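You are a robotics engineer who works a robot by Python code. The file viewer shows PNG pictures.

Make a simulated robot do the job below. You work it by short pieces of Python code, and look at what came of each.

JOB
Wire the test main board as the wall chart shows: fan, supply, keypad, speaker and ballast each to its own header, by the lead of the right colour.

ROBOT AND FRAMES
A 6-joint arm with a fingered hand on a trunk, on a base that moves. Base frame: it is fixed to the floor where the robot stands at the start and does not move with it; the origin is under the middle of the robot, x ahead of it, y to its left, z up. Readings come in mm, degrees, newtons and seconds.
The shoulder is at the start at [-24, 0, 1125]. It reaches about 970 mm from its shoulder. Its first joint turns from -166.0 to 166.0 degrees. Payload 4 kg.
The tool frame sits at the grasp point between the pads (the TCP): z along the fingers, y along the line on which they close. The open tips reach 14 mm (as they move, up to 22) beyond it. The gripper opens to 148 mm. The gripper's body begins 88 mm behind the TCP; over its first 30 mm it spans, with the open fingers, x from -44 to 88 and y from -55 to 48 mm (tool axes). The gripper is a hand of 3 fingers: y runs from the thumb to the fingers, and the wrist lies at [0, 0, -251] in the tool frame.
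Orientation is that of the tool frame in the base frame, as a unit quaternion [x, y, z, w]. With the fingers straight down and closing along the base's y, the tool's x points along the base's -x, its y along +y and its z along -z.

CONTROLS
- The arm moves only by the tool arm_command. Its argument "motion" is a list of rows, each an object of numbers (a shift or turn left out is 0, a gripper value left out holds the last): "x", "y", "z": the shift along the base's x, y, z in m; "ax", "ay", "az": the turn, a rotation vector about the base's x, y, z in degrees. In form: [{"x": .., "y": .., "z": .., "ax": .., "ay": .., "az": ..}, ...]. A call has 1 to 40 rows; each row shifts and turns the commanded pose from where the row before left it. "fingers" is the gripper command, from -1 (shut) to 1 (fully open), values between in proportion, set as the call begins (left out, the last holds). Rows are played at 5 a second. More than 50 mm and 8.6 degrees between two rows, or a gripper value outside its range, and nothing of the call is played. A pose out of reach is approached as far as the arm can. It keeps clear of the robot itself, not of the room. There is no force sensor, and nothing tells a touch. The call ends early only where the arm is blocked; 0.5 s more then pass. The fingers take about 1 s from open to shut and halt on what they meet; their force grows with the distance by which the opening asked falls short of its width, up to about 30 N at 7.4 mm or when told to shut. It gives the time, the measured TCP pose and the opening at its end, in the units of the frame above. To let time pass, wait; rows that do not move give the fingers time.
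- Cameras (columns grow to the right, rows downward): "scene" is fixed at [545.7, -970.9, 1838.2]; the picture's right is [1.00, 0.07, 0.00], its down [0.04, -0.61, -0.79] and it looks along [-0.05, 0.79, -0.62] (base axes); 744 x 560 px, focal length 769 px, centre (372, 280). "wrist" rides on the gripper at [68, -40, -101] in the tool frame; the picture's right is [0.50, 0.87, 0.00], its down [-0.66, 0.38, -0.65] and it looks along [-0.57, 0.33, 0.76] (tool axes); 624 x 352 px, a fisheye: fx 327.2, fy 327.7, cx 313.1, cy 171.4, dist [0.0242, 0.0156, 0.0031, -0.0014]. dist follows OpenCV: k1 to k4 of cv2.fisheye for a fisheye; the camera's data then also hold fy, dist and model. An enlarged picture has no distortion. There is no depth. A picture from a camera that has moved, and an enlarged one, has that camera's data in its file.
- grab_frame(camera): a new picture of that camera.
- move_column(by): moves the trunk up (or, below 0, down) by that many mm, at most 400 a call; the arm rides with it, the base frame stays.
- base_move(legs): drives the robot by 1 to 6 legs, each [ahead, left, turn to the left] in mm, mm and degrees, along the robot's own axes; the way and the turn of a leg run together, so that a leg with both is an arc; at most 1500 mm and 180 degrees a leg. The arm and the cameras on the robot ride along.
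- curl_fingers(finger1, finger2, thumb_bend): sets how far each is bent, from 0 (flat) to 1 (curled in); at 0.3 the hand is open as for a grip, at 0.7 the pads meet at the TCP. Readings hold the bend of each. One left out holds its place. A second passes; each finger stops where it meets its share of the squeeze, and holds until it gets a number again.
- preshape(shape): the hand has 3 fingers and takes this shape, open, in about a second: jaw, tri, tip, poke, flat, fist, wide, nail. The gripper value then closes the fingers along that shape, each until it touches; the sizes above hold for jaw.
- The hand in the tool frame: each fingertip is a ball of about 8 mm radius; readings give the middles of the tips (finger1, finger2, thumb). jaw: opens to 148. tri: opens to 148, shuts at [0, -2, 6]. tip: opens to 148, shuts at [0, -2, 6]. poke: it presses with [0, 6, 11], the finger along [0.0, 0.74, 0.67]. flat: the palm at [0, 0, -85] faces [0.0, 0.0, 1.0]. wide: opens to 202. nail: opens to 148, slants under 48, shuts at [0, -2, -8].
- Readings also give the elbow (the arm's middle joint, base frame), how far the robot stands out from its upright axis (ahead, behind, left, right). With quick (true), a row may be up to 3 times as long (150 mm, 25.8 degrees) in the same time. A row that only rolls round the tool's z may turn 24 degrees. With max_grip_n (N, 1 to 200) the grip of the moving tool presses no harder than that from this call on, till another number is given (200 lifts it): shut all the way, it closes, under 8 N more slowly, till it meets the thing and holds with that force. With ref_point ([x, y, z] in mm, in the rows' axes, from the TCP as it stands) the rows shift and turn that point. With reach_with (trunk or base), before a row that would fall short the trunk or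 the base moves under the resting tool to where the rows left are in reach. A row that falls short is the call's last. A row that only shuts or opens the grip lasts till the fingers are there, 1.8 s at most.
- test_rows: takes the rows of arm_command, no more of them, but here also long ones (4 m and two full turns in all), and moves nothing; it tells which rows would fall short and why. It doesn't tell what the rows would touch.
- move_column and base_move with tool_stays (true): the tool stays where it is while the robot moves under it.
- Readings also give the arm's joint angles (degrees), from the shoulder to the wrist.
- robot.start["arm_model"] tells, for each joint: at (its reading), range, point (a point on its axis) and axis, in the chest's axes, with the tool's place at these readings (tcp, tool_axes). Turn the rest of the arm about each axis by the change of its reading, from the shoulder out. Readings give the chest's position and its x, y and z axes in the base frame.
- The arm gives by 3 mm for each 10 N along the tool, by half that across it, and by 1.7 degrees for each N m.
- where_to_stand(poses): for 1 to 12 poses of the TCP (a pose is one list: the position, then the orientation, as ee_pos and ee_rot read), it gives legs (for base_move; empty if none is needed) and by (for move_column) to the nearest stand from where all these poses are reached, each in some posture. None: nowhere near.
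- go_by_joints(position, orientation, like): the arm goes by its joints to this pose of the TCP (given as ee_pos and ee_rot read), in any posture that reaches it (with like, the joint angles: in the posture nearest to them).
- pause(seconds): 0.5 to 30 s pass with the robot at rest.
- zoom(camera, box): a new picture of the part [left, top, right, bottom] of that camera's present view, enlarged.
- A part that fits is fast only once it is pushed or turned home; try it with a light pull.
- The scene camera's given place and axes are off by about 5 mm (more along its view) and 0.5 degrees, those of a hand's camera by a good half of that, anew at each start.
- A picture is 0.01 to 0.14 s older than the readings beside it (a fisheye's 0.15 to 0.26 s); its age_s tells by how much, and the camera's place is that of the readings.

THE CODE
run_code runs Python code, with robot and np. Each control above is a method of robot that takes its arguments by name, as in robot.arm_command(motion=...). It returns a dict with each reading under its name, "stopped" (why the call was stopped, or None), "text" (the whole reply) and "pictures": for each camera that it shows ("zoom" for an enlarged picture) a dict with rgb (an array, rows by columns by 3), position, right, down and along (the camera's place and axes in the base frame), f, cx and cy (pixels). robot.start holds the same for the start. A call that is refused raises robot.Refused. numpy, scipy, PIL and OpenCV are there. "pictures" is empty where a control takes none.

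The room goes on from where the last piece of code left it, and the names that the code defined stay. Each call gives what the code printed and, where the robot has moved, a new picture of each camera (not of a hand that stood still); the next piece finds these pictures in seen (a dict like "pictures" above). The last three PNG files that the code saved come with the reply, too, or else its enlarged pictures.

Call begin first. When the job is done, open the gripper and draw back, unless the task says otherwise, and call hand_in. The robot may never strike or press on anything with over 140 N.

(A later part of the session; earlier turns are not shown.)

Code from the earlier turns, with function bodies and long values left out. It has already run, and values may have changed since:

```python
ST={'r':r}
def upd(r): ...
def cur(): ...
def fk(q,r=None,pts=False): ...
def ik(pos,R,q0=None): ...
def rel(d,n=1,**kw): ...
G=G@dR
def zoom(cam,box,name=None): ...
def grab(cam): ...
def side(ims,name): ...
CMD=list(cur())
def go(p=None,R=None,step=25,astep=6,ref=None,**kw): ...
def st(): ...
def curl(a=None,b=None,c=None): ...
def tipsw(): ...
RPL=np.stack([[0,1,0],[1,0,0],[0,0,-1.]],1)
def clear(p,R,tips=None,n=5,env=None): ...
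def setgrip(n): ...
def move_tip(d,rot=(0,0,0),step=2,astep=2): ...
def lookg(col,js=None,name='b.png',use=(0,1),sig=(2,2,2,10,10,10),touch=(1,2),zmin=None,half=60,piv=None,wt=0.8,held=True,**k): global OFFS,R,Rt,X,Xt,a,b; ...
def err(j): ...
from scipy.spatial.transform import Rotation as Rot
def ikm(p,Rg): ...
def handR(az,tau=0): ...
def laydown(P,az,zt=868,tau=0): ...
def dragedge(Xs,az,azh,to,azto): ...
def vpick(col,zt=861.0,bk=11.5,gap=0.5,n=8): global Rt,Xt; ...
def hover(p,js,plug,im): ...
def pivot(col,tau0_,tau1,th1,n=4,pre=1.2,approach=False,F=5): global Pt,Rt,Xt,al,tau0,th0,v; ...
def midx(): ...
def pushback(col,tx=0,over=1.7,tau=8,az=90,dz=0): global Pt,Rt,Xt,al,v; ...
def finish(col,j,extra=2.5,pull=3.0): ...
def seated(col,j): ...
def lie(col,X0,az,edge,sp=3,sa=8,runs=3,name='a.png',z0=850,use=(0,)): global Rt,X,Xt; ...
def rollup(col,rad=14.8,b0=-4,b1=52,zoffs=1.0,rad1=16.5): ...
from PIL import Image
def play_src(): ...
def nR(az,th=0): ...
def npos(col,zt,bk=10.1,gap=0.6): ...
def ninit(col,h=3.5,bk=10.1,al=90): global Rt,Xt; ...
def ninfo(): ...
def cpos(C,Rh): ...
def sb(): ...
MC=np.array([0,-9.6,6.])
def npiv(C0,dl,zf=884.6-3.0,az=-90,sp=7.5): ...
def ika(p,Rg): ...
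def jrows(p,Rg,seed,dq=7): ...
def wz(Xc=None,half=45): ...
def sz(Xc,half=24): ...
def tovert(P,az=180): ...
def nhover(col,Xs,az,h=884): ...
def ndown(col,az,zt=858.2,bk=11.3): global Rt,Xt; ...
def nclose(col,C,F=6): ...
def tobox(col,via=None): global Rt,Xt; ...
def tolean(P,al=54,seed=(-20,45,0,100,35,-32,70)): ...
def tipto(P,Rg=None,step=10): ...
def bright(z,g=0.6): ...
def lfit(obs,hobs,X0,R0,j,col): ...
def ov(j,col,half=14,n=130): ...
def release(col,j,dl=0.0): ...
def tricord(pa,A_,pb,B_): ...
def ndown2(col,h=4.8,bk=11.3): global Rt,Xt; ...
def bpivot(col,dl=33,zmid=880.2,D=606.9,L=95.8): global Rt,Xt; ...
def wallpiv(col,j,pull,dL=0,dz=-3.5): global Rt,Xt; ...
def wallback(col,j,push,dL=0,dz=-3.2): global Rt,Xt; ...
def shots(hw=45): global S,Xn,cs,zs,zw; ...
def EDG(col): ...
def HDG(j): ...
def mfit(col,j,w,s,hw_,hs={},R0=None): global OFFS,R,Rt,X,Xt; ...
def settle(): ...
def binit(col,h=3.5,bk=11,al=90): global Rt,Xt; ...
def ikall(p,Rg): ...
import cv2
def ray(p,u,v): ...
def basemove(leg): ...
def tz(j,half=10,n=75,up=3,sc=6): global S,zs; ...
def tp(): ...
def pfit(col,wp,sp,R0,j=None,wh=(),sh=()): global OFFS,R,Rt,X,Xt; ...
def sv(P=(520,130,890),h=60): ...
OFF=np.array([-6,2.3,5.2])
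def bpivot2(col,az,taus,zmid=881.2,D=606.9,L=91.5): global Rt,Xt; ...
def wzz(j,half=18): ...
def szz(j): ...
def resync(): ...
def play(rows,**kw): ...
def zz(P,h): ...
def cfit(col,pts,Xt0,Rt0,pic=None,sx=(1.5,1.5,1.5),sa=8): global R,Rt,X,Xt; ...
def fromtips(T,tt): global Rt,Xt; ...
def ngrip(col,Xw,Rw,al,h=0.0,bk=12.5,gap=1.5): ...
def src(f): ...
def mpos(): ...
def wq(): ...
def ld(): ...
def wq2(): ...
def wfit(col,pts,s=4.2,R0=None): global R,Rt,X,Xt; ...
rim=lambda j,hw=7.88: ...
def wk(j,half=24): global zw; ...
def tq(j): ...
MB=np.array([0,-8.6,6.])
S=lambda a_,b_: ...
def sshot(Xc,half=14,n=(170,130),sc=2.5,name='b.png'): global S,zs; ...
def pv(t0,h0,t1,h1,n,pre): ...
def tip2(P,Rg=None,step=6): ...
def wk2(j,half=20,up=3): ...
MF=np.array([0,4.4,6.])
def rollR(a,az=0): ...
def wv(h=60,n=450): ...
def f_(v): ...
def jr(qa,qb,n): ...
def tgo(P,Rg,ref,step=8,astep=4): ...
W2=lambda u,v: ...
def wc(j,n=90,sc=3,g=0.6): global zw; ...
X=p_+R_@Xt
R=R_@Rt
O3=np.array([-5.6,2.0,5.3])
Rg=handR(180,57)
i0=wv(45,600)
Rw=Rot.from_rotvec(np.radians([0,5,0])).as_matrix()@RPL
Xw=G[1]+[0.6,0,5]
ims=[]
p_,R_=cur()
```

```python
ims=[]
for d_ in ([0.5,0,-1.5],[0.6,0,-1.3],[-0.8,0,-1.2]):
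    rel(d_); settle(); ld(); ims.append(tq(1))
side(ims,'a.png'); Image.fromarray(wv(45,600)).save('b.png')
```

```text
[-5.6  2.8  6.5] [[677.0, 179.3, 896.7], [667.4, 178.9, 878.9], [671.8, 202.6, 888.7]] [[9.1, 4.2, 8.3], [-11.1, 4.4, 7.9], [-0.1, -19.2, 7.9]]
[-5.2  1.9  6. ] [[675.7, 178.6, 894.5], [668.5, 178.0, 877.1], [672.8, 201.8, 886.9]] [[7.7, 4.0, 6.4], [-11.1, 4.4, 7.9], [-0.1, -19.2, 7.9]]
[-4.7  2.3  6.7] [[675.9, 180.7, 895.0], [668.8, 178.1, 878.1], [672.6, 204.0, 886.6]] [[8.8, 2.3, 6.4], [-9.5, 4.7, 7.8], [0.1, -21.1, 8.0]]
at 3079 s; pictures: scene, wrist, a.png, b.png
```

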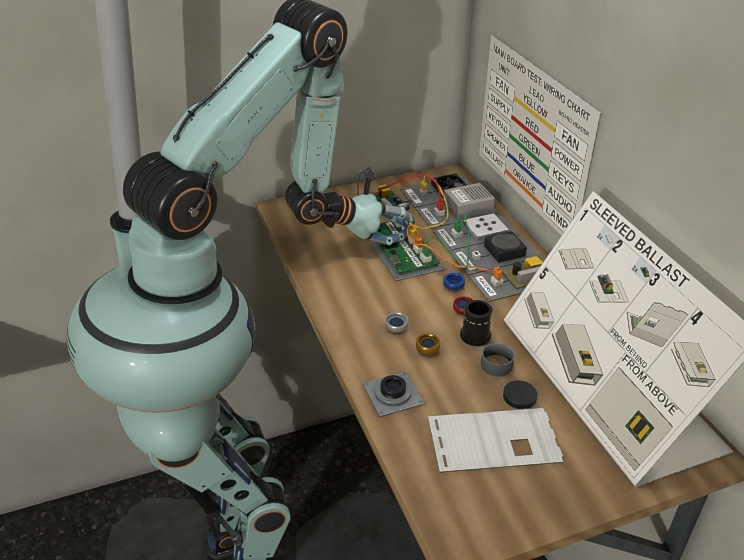

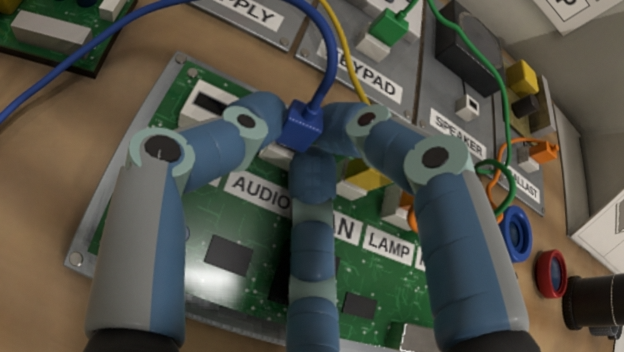

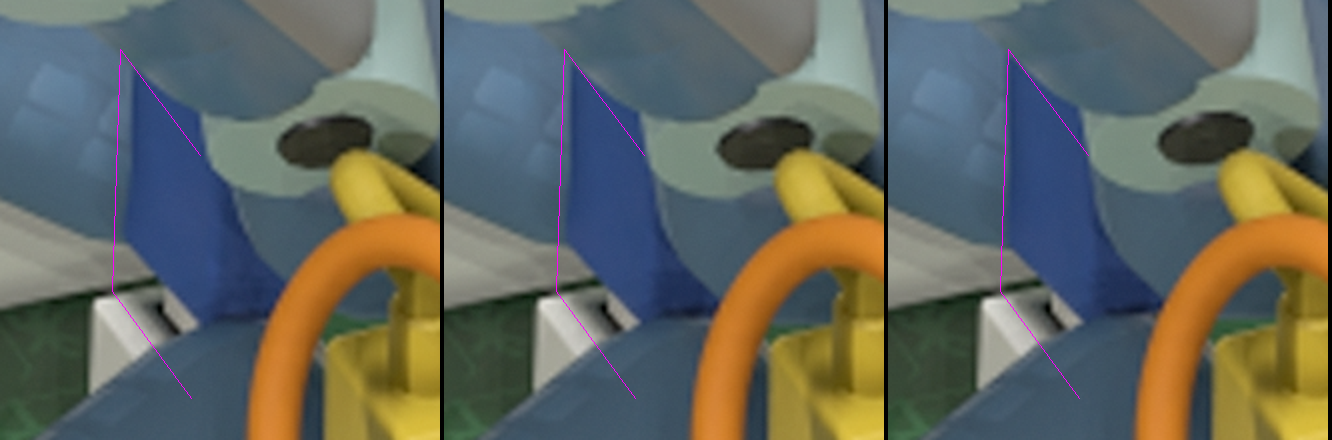

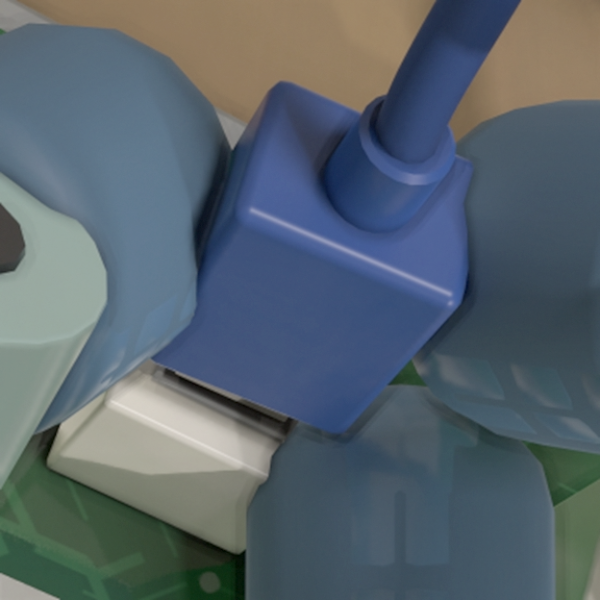

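```python
setgrip(5); curl(0.68,0.68,0.61); settle(); ld(); ims=[tq(1)]; w0=wv(45,440)
rel([0,0,8],3); settle(); ld(); ims.append(tq(1))
side(ims,'a.png'); side([w0,wv(45,440)],'b.png')
```

```text
[-4.6  2.7  5.8] [[676.1, 178.9, 896.0], [669.3, 177.6, 880.1], [672.8, 213.7, 885.5]] [[10.5, 4.5, 5.6], [-6.7, 5.6, 6.8], [0.1, -30.4, 8.3]]
[-4.5  2.6  5.3] [[675.6, 178.1, 902.4], [668.8, 176.9, 885.4], [670.9, 208.1, 894.0]] [[9.3, 5.1, 5.6], [-8.9, 6.2, 7.3], [0.0, -25.0, 6.0]]
at 3082 s; pictures: scene, wrist, a.png, b.png
```

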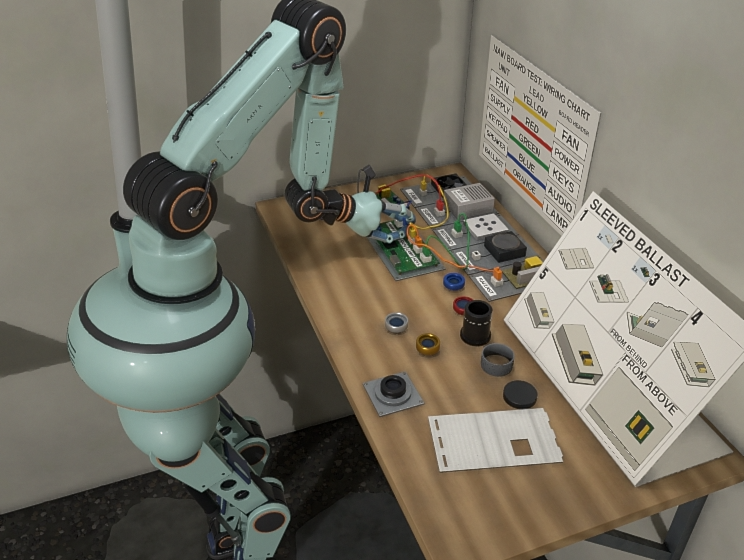

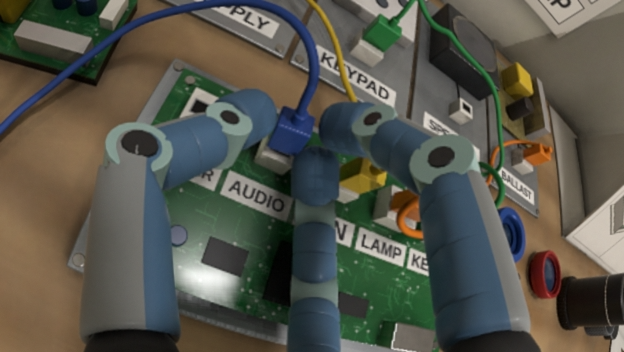

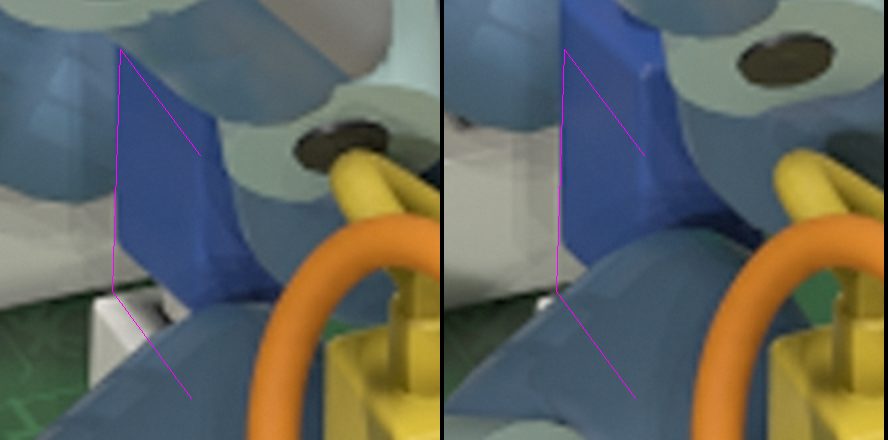

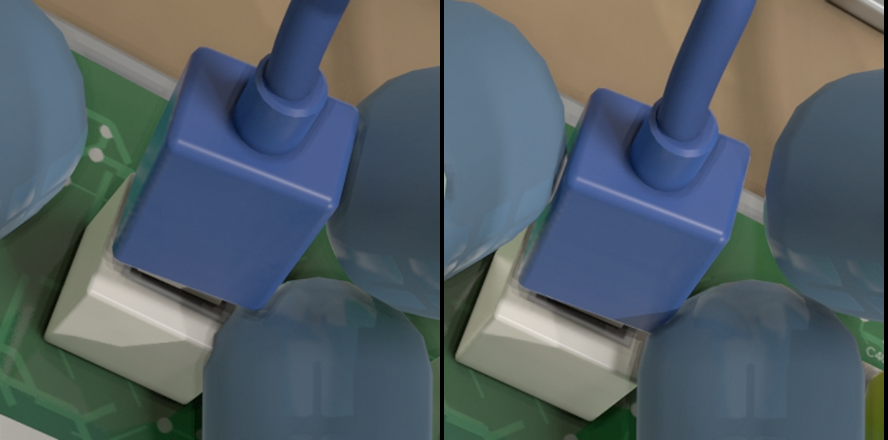

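```python
curl(None,None,0.59); upd(robot.pause(seconds=2)); ld(); ims=[tq(1)]; w0=wv(45,440)
upd(robot.pause(seconds=6)); ld(); ims.append(tq(1))
side(ims,'a.png'); side([w0,wv(45,440)],'b.png')
```

```text
[-4.5  2.6  5.3] [[675.6, 178.1, 902.4], [668.8, 176.9, 885.4], [670.5, 212.1, 894.0]] [[9.3, 5.1, 5.6], [-8.9, 6.2, 7.3], [-0.2, -29.0, 5.7]]
[-4.5  2.6  5.2] [[675.6, 178.1, 902.3], [668.8, 176.9, 885.3], [670.5, 212.1, 893.9]] [[9.3, 5.1, 5.6], [-8.9, 6.2, 7.3], [-0.2, -29.0, 5.7]]
at 3091 s; pictures: scene, wrist, a.png, b.png
```

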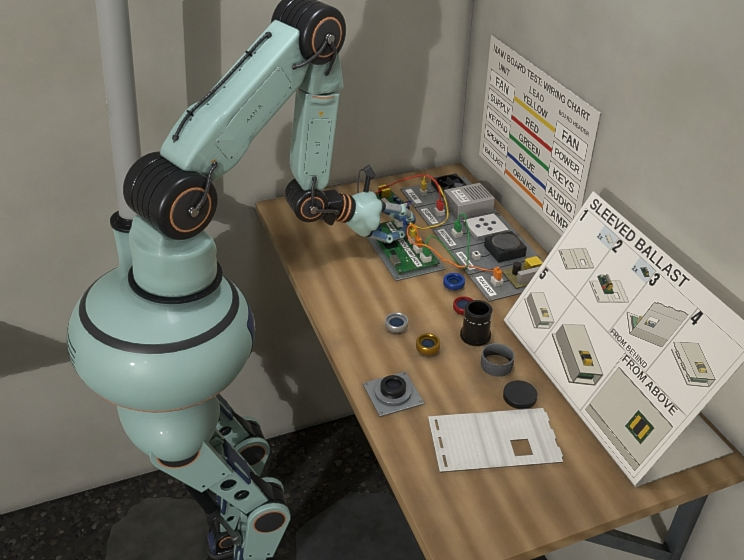

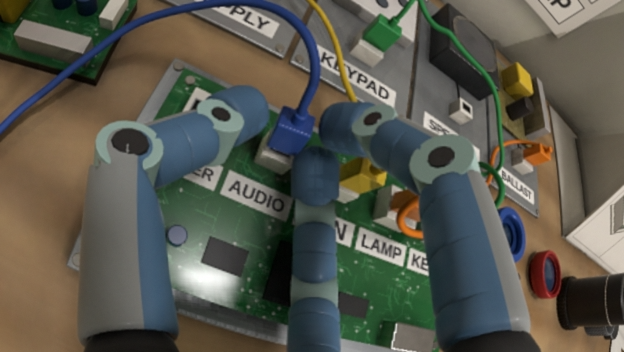

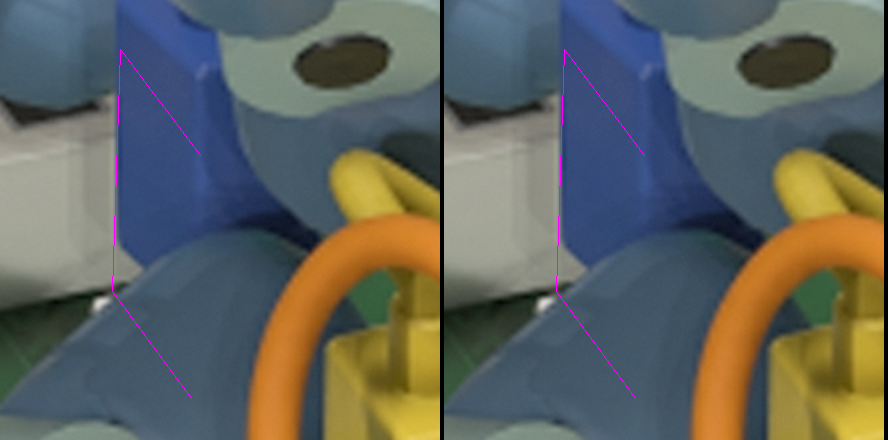

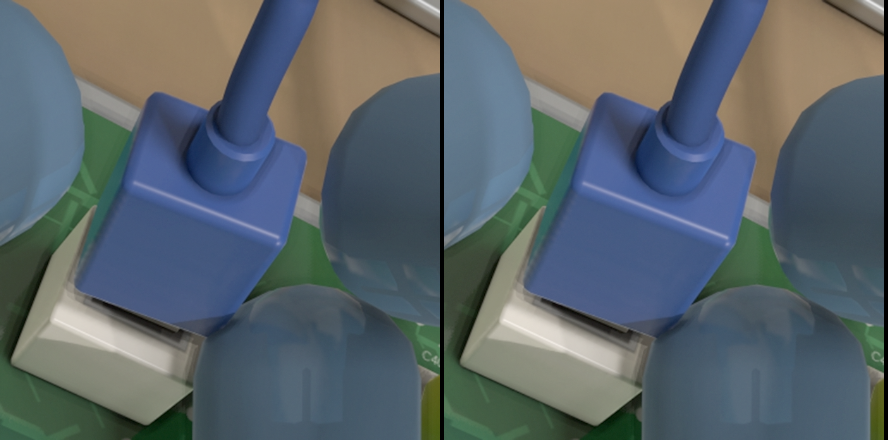

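```python
rel([0,-1.2,0]); rel([-12,0,1],4); rel([-25,-3,8],5); rel([-25,-25,20],4); settle(); st()
side([zoom('scene',[300,150,480,290])['rgb'],cv2.resize(tq(1),(560,560))],'a.png')
```

```text
OFF TRACK [ 16.1  14.1 -12.2] t: 3095.2
ee_pos: [490.1, 413.5, 913.4]
ee_rot: [0.831, 0.195, 0.507, -0.121]
gripper_width: 20.4
shape: fingers
bend: [0.68, 0.68, 0.59]
fingertips: [[9.3, 5.1, 5.6], [-8.9, 6.2, 7.3], [-0.2, -29.0, 
t 3095.7 p [619.1 167.5 913.3] -cmd [-5.8  2.2  5.1] [-0.3 -0.   0.6] q [-26.2, 43.6, 0.0, 146.6, 22.8, -77.9, 94.2] tips [[9.3, 5.1, 5.6], [-8.9, 6.2, 7.3], [-0.2, -29.0, 5.7]] [0.68, 0.68, 0.59]
at 3096 s; pictures: scene, wrist, a.png
```

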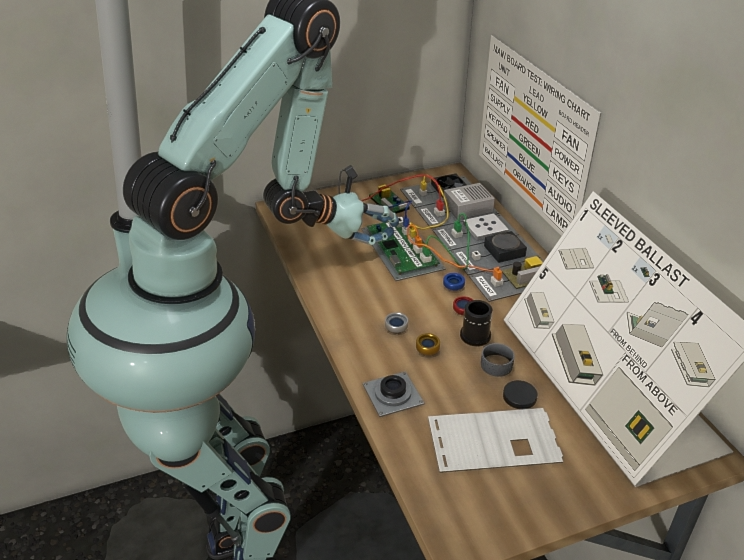

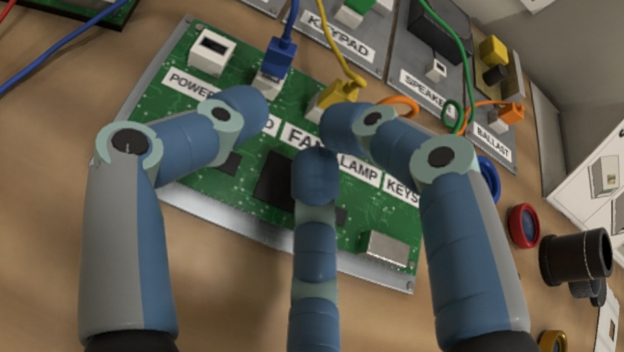

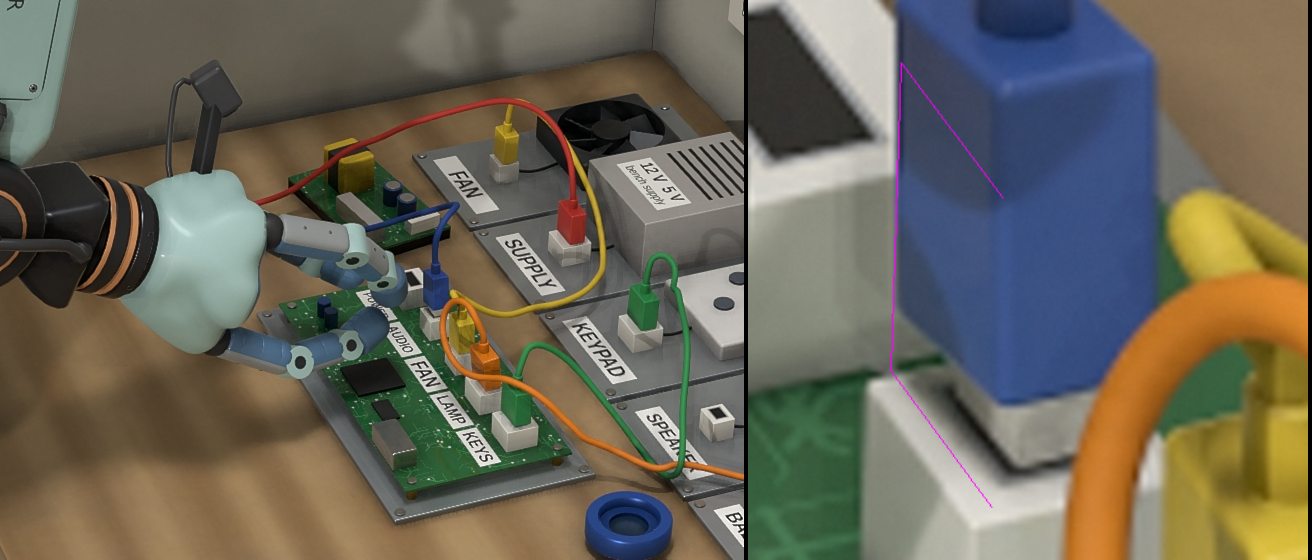

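```python
def jgo(qb,dq=6,show=True,dry=False):
    qa=np.array(ST['r']['joint angles']); qb=np.array(qb,float); n=int(np.ceil(np.abs(qb-qa).max()/dq*1.2)); rows=jr(qa,qb,n)
    if show: print('path',np.array([fk(qa+(qb-qa)*s)[0] for s in np.linspace(0,1,6)]).round().tolist())
    t=robot.test_rows(motion=rows[:40])['text']
    if not t.startswith('every'): print(t[:300]); return False
    if dry: return True
    play(rows); return not ST['stop']
def qfor(P,Rg,seed,ref=MC):
    q,ok=ik(np.array(P,float)-Rg@np.array(ref),Rg,np.array(seed,float)); assert ok; return q
ok=tgo([625,140,975],handR(180,52),MC,step=10); st()
qb=qfor([610,130,1010],handR(180,0),[-10,20,0,110,0,45,100]); print(qb)
print(jgo(qb,dry=True))
```

```text
would fall short: row 1, 2, 3, 4, 5, 6, 7, 8 (row 1: joint 3 at its end (1 is at the shoulder); short by 9.0 mm and 1.0 degrees; the last pose is in reach with the trunk moved by -100.0 mm; with reach_with the robot looks for a place from which the rows are in reach)
fingertips at the last pose, as now bent (base frame): [[512.0, 379.0, 989.0], [503.0, 374.0, 973.0], [492.0, 407.0, 981.0]]
t 3095.7 p [619.1 167.5 913.3] -cmd [-5.8  2.2  5.1] [-0.3 -0.   0.6] q [-26.2, 43.6, 0.0, 146.6, 22.8, -77.9, 94.2] tips [[9.3, 5.1, 5.6], [-8.9, 6.2, 7.3], [-0.2, -29.0, 5.7]] [0.68, 0.68, 0.59]
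[-10.2  16.2   0.  113.6  -1.4  44.7 100.6]
path [[620.0, 168.0, 913.0], [640.0, 185.0, 888.0], [650.0, 195.0, 888.0], [648.0, 189.0, 910.0], [635.0, 163.0, 953.0], [610.0, 120.0, 1016.0]]
True
at 3096 s; pictures: scene, wrist
```

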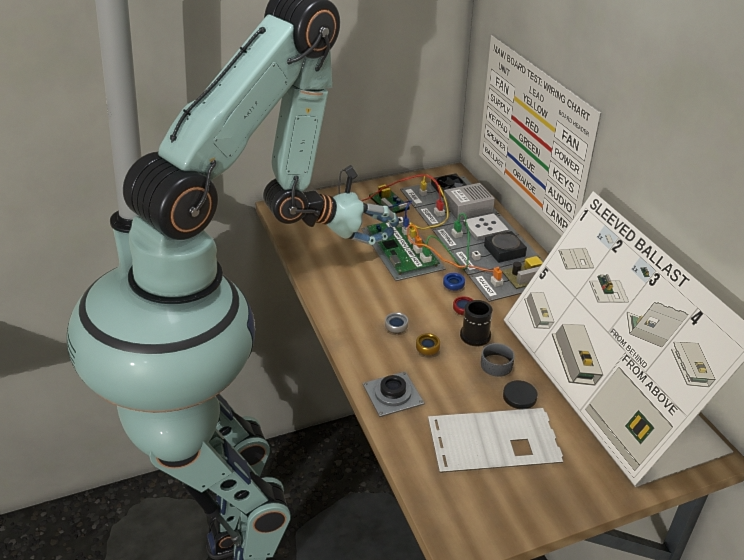

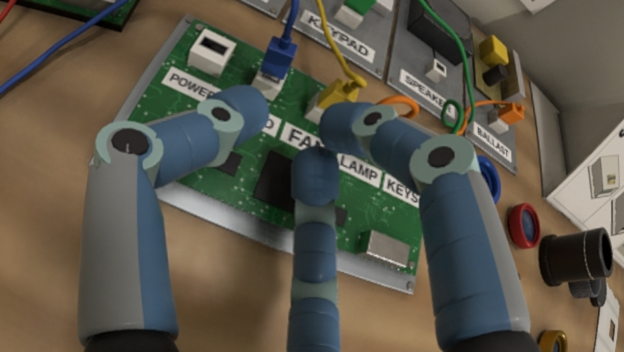

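```python
p_,R_=cur(); c0=CMD[0]+CMD[1]@MC; print(c0)
for P,al in (([c0[0],c0[1]-5,c0[2]+8],48),([620,150,950],44),([620,140,1000],44)):
    print(qfor(np.array(P)+OFF,handR(180,al),ST['r']['joint angles']))
ok=tgo([c0[0],c0[1]-5,c0[2]+8],handR(180,48),MC,step=5,astep=3); print(ok)
if ok: ok=tgo([620,150,950],handR(180,43),MC,step=10)
if ok: ok=tgo([620,140,1010],handR(180,43),MC,step=10)
st(); qb=qfor([600,120,1040],handR(180,0),[-10,20,0,110,0,45,100]); print(jgo(qb,dry=True))
```

```text
[630.1 175.  905.5]
[-23.8  30.    0.  144.7  25.  -48.8  87.2]
[-20.2  19.5   0.  146.7  25.4 -36.9  82.2]
[-18.6   9.1   0.  146.9  30.8 -27.6  74. ]
True
t 3100.5 p [ 609.1  131.3 1020.9] -cmd [-6.9  0.9  6.5] [-0.1 -0.1  0.8] q [-18.1, 6.7, 0.0, 146.3, 32.5, -24.0, 70.8] tips [[9.3, 5.1, 5.6], [-8.9, 6.2, 7.3], [-0.2, -29.0, 5.7]] [0.68, 0.68, 0.59]
path [[609.0, 133.0, 1020.0], [617.0, 159.0, 1013.0], [618.0, 170.0, 1012.0], [614.0, 164.0, 1016.0], [608.0, 144.0, 1027.0], [600.0, 110.0, 1046.0]]
True
at 3100 s; pictures: scene, wrist
```

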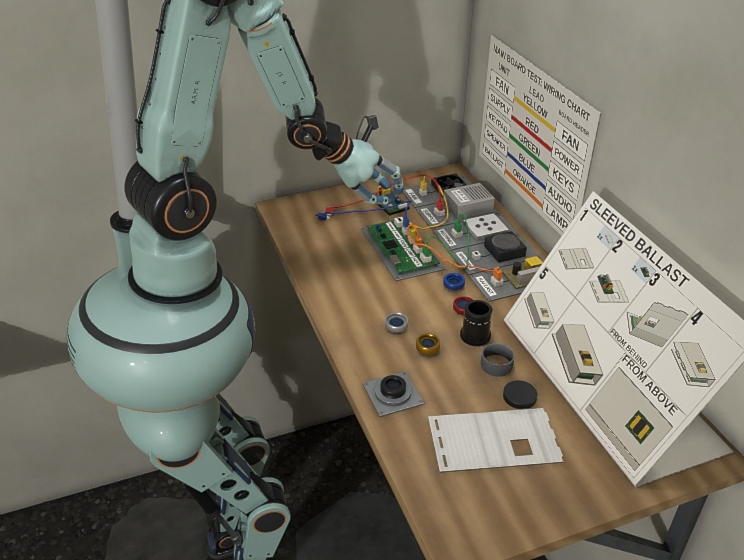

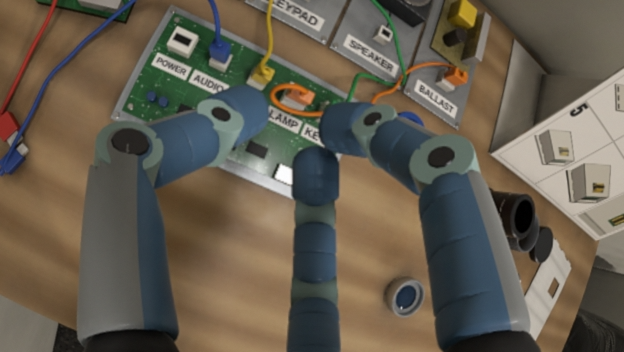

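```python
print(jgo(qb)); settle(); st()
go([640,170,1010],handR(225,0),ref=MB,step=15,astep=8); go([665,185,1000],handR(-90,0),ref=MB,step=15,astep=8)
setgrip(8); curl(0.70,0.70,0.52); settle(); st()
wa=grab('wrist'); sa=zoom('scene',[300,150,480,290]); side([cv2.resize(wa['rgb'],(936,528)),sa['rgb']],'a.png')
```

```text
path [[609.0, 133.0, 1020.0], [617.0, 159.0, 1013.0], [618.0, 170.0, 1012.0], [614.0, 164.0, 1016.0], [608.0, 144.0, 1027.0], [600.0, 110.0, 1046.0]]
True
t 3104.5 p [ 599.3  110.9 1048.2] -cmd [-7.5  2.8  7.9] [ 0.6 -0.1  0.4] q [-9.2, 12.0, 0.0, 113.9, -1.1, 48.7, 99.6] tips [[9.3, 5.1, 5.6], [-8.9, 6.2, 7.3], [-0.2, -29.0, 5.7]] [0.68, 0.68, 0.59]
t 3109.6 p [ 667.1  187.1 1011.9] -cmd [-6.5  2.1  5.9] [0.1 0.2 0.2] q [-16.6, 25.6, 0.0, 98.6, -1.8, 50.7, 16.8] tips [[6.7, 4.2, 6.8], [-6.6, 3.9, 6.2], [0.3, -40.6, 6.4]] [0.69, 0.7, 0.52]
at 3110 s; pictures: scene, wrist, a.png
```

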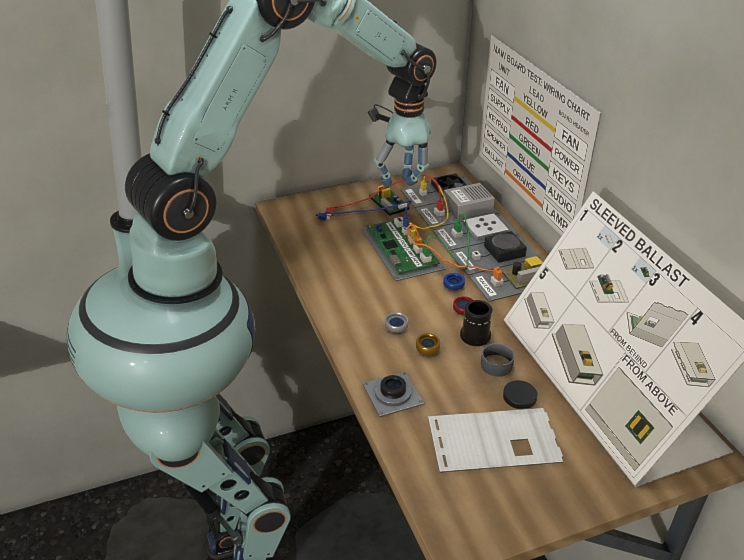

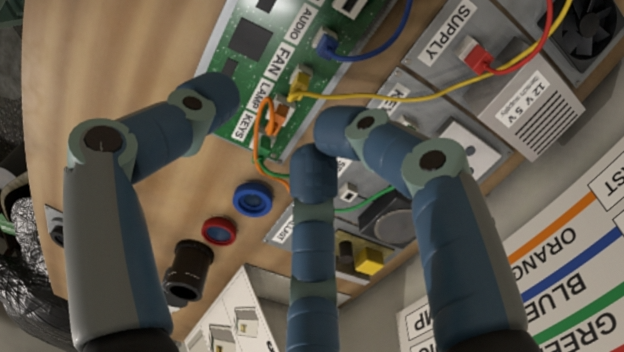

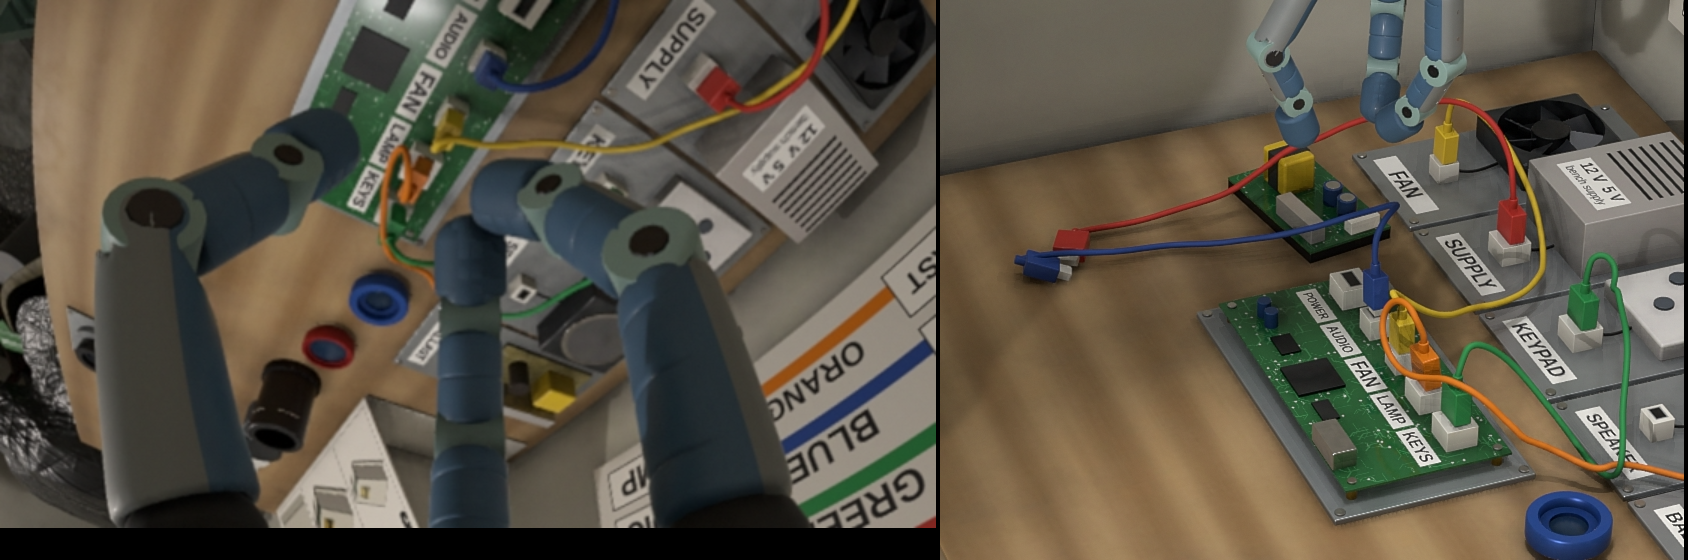

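```python
for az_,tau in ((90,0),(90,8),(86,8)):
    print(az_,tau,ikm(np.array([672,193,895])-handR(az_,tau)@MB,handR(az_,tau)),ikm(np.array([672,193,1000])-handR(az_,tau)@MB,handR(az_,tau)))
Rw=Rot.from_rotvec(np.radians([-10,2,0])).as_matrix()@RPL; Xw=G[1]+[0.3,1.0,4.8]
p_,R_=cur(); Xt=(Xw-p_)@R_; Rt=R_.T@Rw
lookg('blue',sig=(1,1,1,4,4,4),runs=3,held=False,use=(1,)); print(err(1))
```

```text
90 0 [[-17.0, 36.0, 0.0, 102.0, -3.0, 36.0, -161.0]] [[-17.0, 26.0, 0.0, 100.0, -2.0, 49.0, -162.0]]
90 8 [[-21.0, 38.0, 0.0, 100.0, -15.0, 41.0, -149.0]] [[-21.0, 27.0, 0.0, 97.0, -12.0, 54.0, -152.0]]
86 8 [[-21.0, 38.0, 0.0, 99.0, -14.0, 42.0, -145.0]] [[-21.0, 28.0, 0.0, 97.0, -12.0, 54.0, -148.0]]
gfit [(154.4, 0.0, 0.0), (153.3, 0.4, 1.0), (152.9, 0.8, 2.3)] (269.6, 253.5, array([79.9]))
plug [672.3 191.5 882. ] nose [-0.045, -0.155, -0.987] wid [0.073, 0.985, -0.158] offs [0. 0. 0.]
alpha 2.3 nx -9.0 tips in plug [[-17.5, -5.4, -122.6], [-30.7, -4.6, -121.1], [-27.3, -49.5, -120.2]]
(array([-0.5, -0.9, -3.3]), array([-9. ,  2.3, -4.4]))
at 3110 s; pictures: b.png
```

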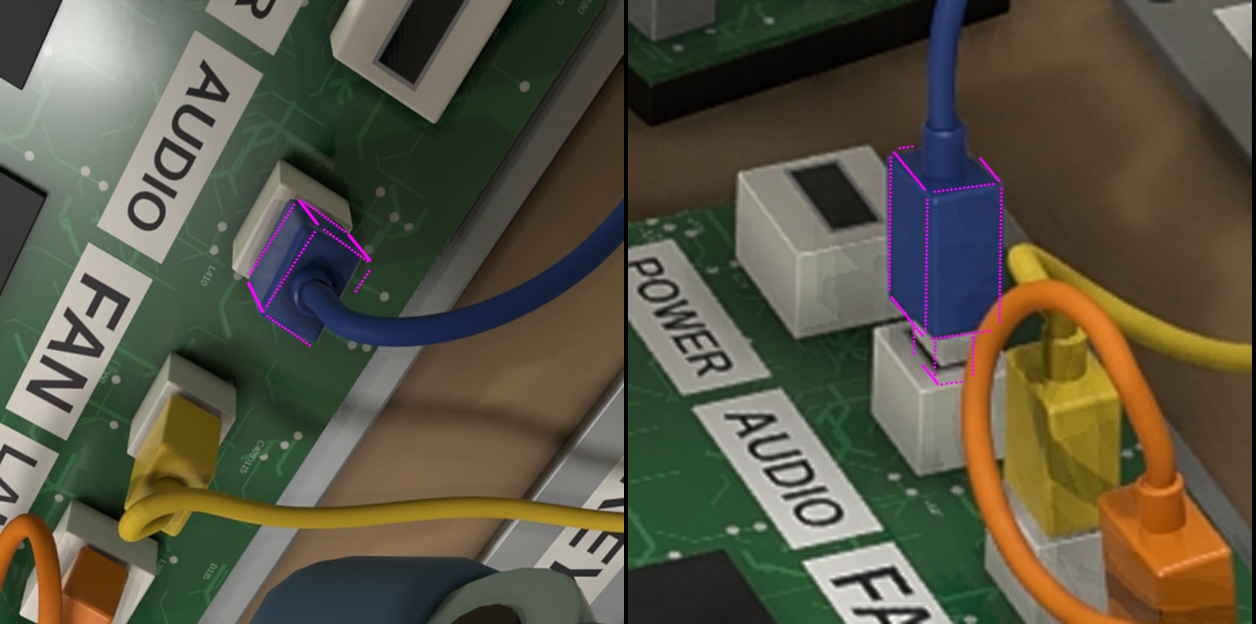

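```python
XA,RA=X.copy(),R.copy(); Cg=XA-14*RA[:,2]; print(Cg)
curl(None,None,0.57)
go([672,190,1000],handR(0,0),ref=MB,step=15,astep=8); go([676,192,990],handR(88,0),ref=MB,step=15,astep=8)
Rg=handR(88,7); O3=cur()[0]-CMD[0]
go(Cg+[-2.5,5,52]-O3,Rg,ref=MB,step=10); settle(); O3=cur()[0]-CMD[0]; st()
i0=zz(Cg+[0,0,20],40)
go(Cg+[-2.5,3.5,30]-O3,Rg,ref=MB,step=5); settle(); O3=cur()[0]-CMD[0]; ld()
side([i0,zz(Cg+[0,0,20],40)],'a.png')
```

```text
[673.  193.7 895.8]
t 3118.1 p [661.  200.  952.8] -cmd [-7.8  1.4  5.6] [ 0.1 -0.4  0.6] q [-21.5, 32.1, 0.0, 99.4, -12.2, 46.3, -148.9] tips [[6.7, 4.2, 6.8], [-6.6, 3.9, 6.2], [-0.1, -34.6, 6.0]] [0.69, 0.7, 0.56]
[-6.4  2.1  5.6] [[658.9, 191.6, 925.7], [659.5, 204.9, 924.7], [697.8, 197.5, 926.0]] [[6.7, 4.2, 6.8], [-6.6, 3.9, 6.2], [-0.1, -34.6, 6.0]]
at 3120 s; pictures: scene, wrist, a.png
```

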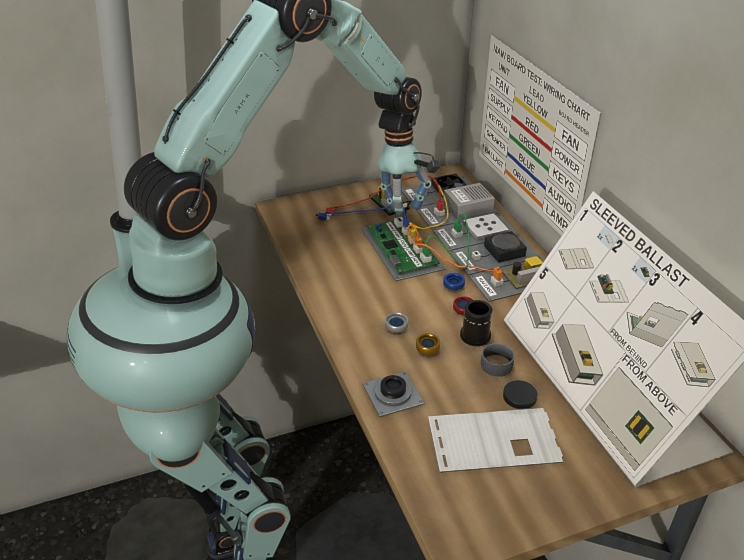

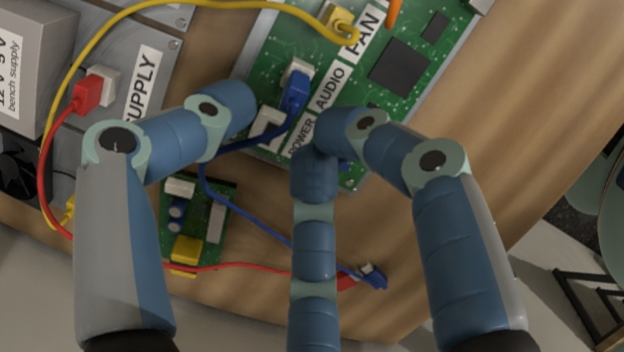

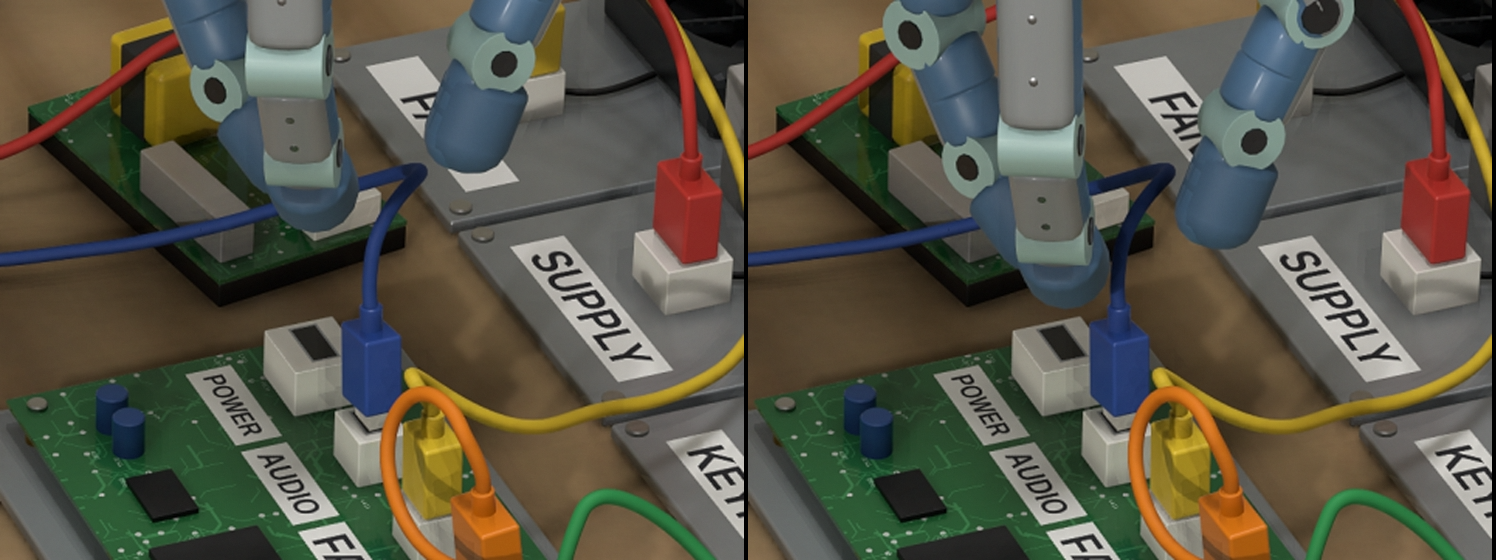

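```python
go(Cg+[-3,1.5,14]-O3,Rg,ref=MB,step=4); settle(); O3=cur()[0]-CMD[0]
go(Cg+[-3,-0.3,0]-O3,Rg,ref=MB,step=3); settle(); ld()
p_,R_=cur(); Xt=(XA-p_)@R_; Rt=R_.T@RA
lookg('blue',sig=(1,1,1,3,3,4),runs=3,held=False); print(err(1)); print(((tipsw()-X)@R).round(1))
```

```text
[-7.9  1.4  6.9] [[656.3, 187.2, 896.1], [656.9, 200.4, 895.1], [695.2, 193.1, 896.4]] [[6.7, 4.2, 6.8], [-6.6, 3.9, 6.2], [-0.1, -34.6, 6.0]]
gfit [(212.0, 0.0, 0.0), (211.0, 0.8, 1.5), (209.3, 0.6, 1.2)] (308.2, 286.4, array([64.4, 62.2]))
plug [672.1 192.2 880.4] nose [-0.094, -0.185, -0.978] wid [-0.077, 0.981, -0.178] offs [-0.5  0.3  0.1]
alpha -5.5 nx 3.9 tips in plug [[-6.4, -17.5, -13.0], [6.7, -16.0, -14.5], [-3.7, 21.5, -18.0]]
(array([-1.4, -0.3, -4.8]), array([-10.5,   5.8,   3.9]))
[[ -6.5 -17.6 -13. ]
 [  6.6 -16.1 -14.5]
 [ -3.8  21.3 -17.9]]
at 3124 s; pictures: scene, wrist, b.png
```

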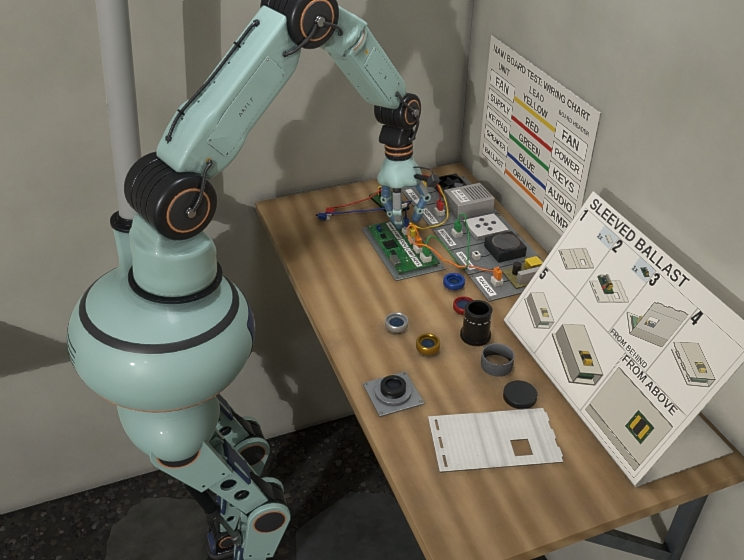

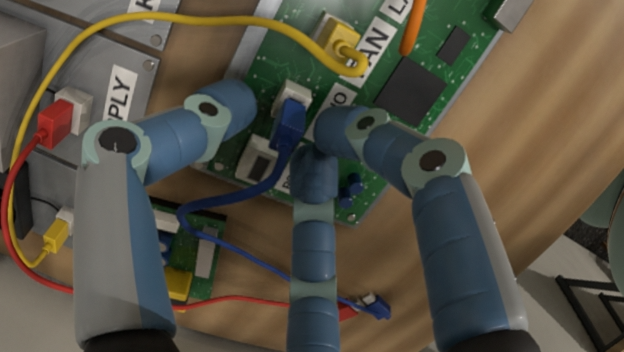

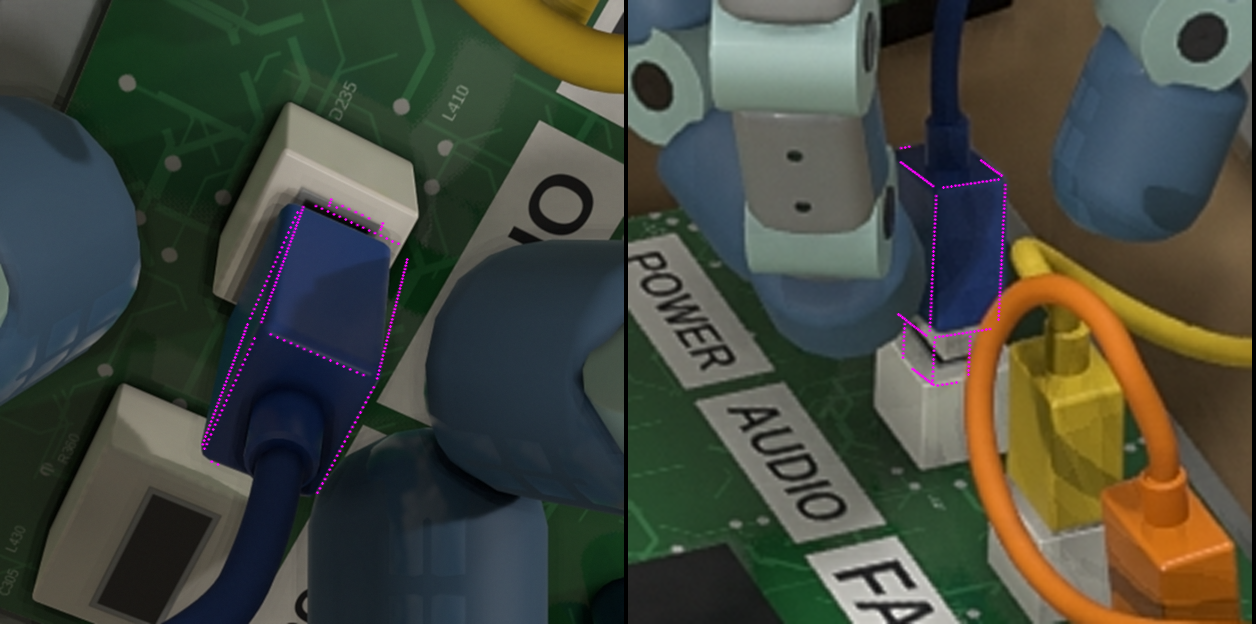

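```python
setgrip(6); curl(None,None,0.60); rel([3.3,0,-1],2); settle(); ld(); i0=wv(50,440)
curl(None,None,0.75); settle(); ld(); i1=wv(50,440)
rel([0.8,0,0]); setgrip(16); curl(None,None,0.75); settle(); ld(); side([i0,i1,wv(50,440)],'a.png')
Rt=handR(88,7).T@Rot.from_rotvec(np.radians([-7,0,-2])).as_matrix()@RPL; Xt=np.array([0,-6.5,6])+13.5*Rt[:,2]
lookg('blue',sig=(1.5,1.5,1.5,4,4,4),runs=3); print(err(1))
```

```text
[-7.   2.   6.5] [[660.5, 187.7, 894.7], [661.1, 201.0, 893.7], [692.1, 194.1, 894.8]] [[6.7, 4.2, 6.8], [-6.6, 3.9, 6.2], [-0.4, -27.2, 6.1]]
[-6.5  2.   6.9] [[660.3, 186.3, 894.9], [660.6, 201.7, 894.5], [683.1, 193.1, 893.4]] [[8.1, 4.8, 7.2], [-7.2, 4.9, 5.7], [0.6, -17.8, 8.0]]
[-7.   3.2  6.9] [[660.7, 188.4, 895.0], [660.6, 202.5, 892.6], [681.2, 194.9, 894.7]] [[7.2, 4.8, 7.0], [-7.1, 5.3, 7.7], [0.2, -15.5, 6.6]]
gfit [(122.2, 0.0, 0.0), (121.8, 0.2, 0.8), (120.9, 0.4, 1.6)] (203.1, 200.4, array([26.8, 35.8]))
plug [672.5 194.  880.7] nose [0.093, -0.14, -0.986] wid [0.045, 0.99, -0.136] offs [-0.3  0.3  0.2]
alpha 5.1 nx 0.9 tips in plug [[-8.2, -10.6, -14.5], [6.1, -11.4, -14.1], [-0.9, 9.5, -13.2]]
(array([ 0.6,  1.9, -4.5]), array([-7.9, -5.5, -2.2]))
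at 3131 s; pictures: scene, wrist, a.png, b.png
```

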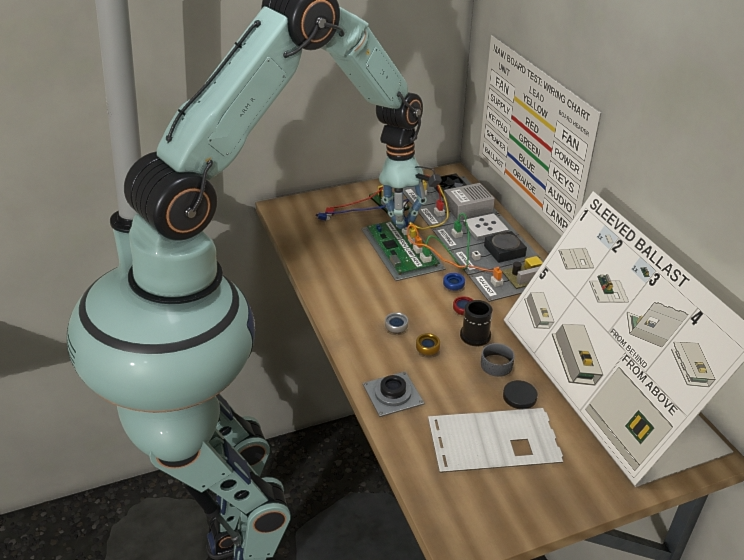

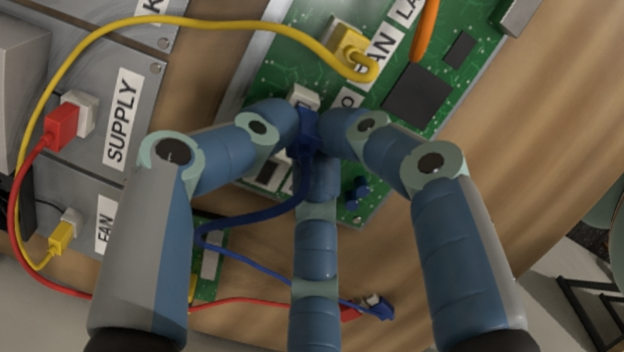

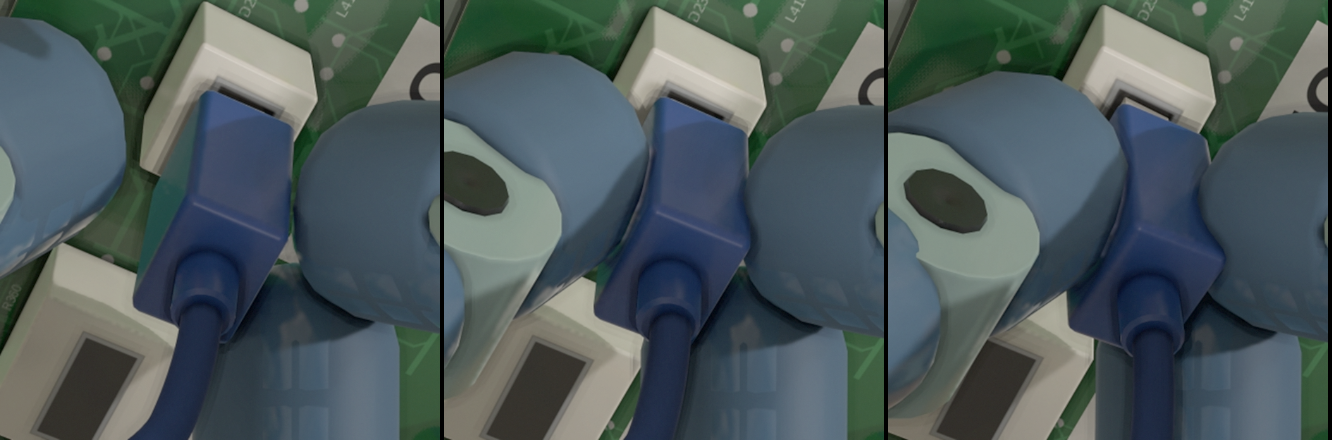

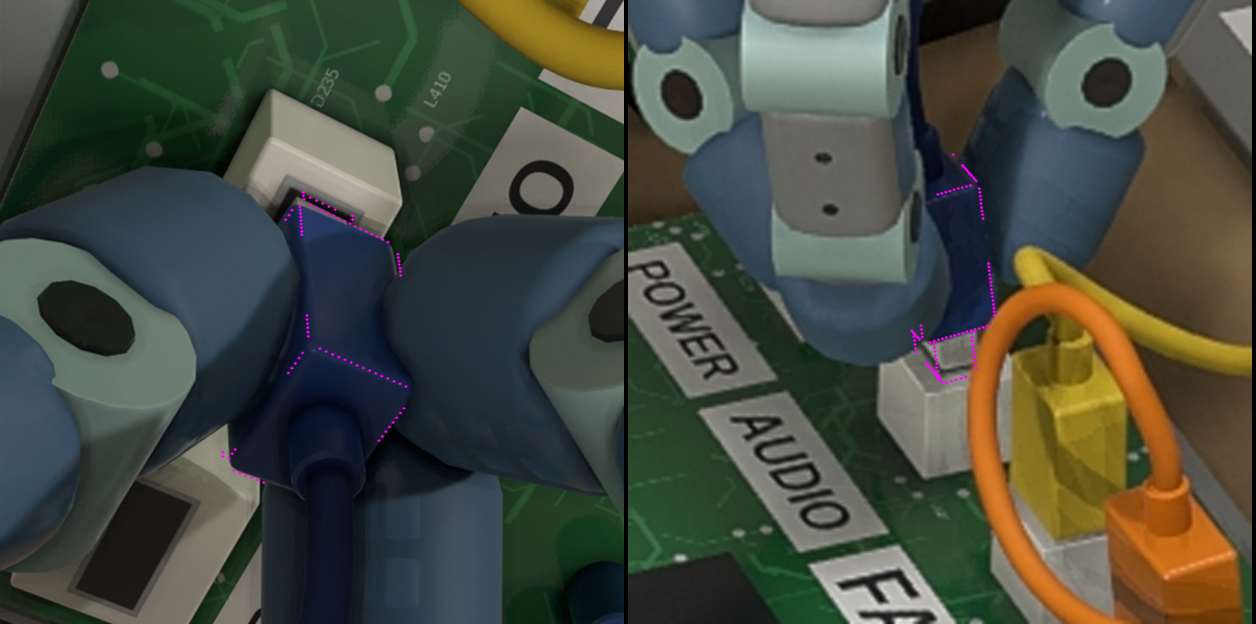

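```python
rel([1.5,-0.5,0]); rel([0,1,7],4); rel([0,2,20],3); settle(); ld()
lookg('blue',sig=(1.5,1.5,1.5,4,4,4),runs=3); print(err(1))
```

```text
[-7.4  2.   7.7] [[661.6, 188.6, 922.5], [662.6, 204.0, 921.7], [682.7, 196.0, 920.8]] [[8.3, 4.9, 7.4], [-7.1, 4.3, 6.4], [0.2, -16.0, 8.3]]
gfit [(134.7, 0.0, 0.0), (134.1, 0.1, 0.6), (134.0, 0.1, 0.8)] (207.4, 195.7, array([38.9, 38. ]))
plug [673.3 195.  908.6] nose [-0.006, -0.136, -0.991] wid [-0.001, 0.991, -0.136] offs [-0.4  0.4  0.3]
alpha -0.5 nx 0.8 tips in plug [[-8.5, -11.7, -12.2], [6.9, -10.7, -13.5], [-1.0, 9.4, -11.6]]
(array([ 0.5,  3. , 23.4]), array([-7.8,  0.3,  0. ]))
at 3134 s; pictures: scene, wrist, b.png
```

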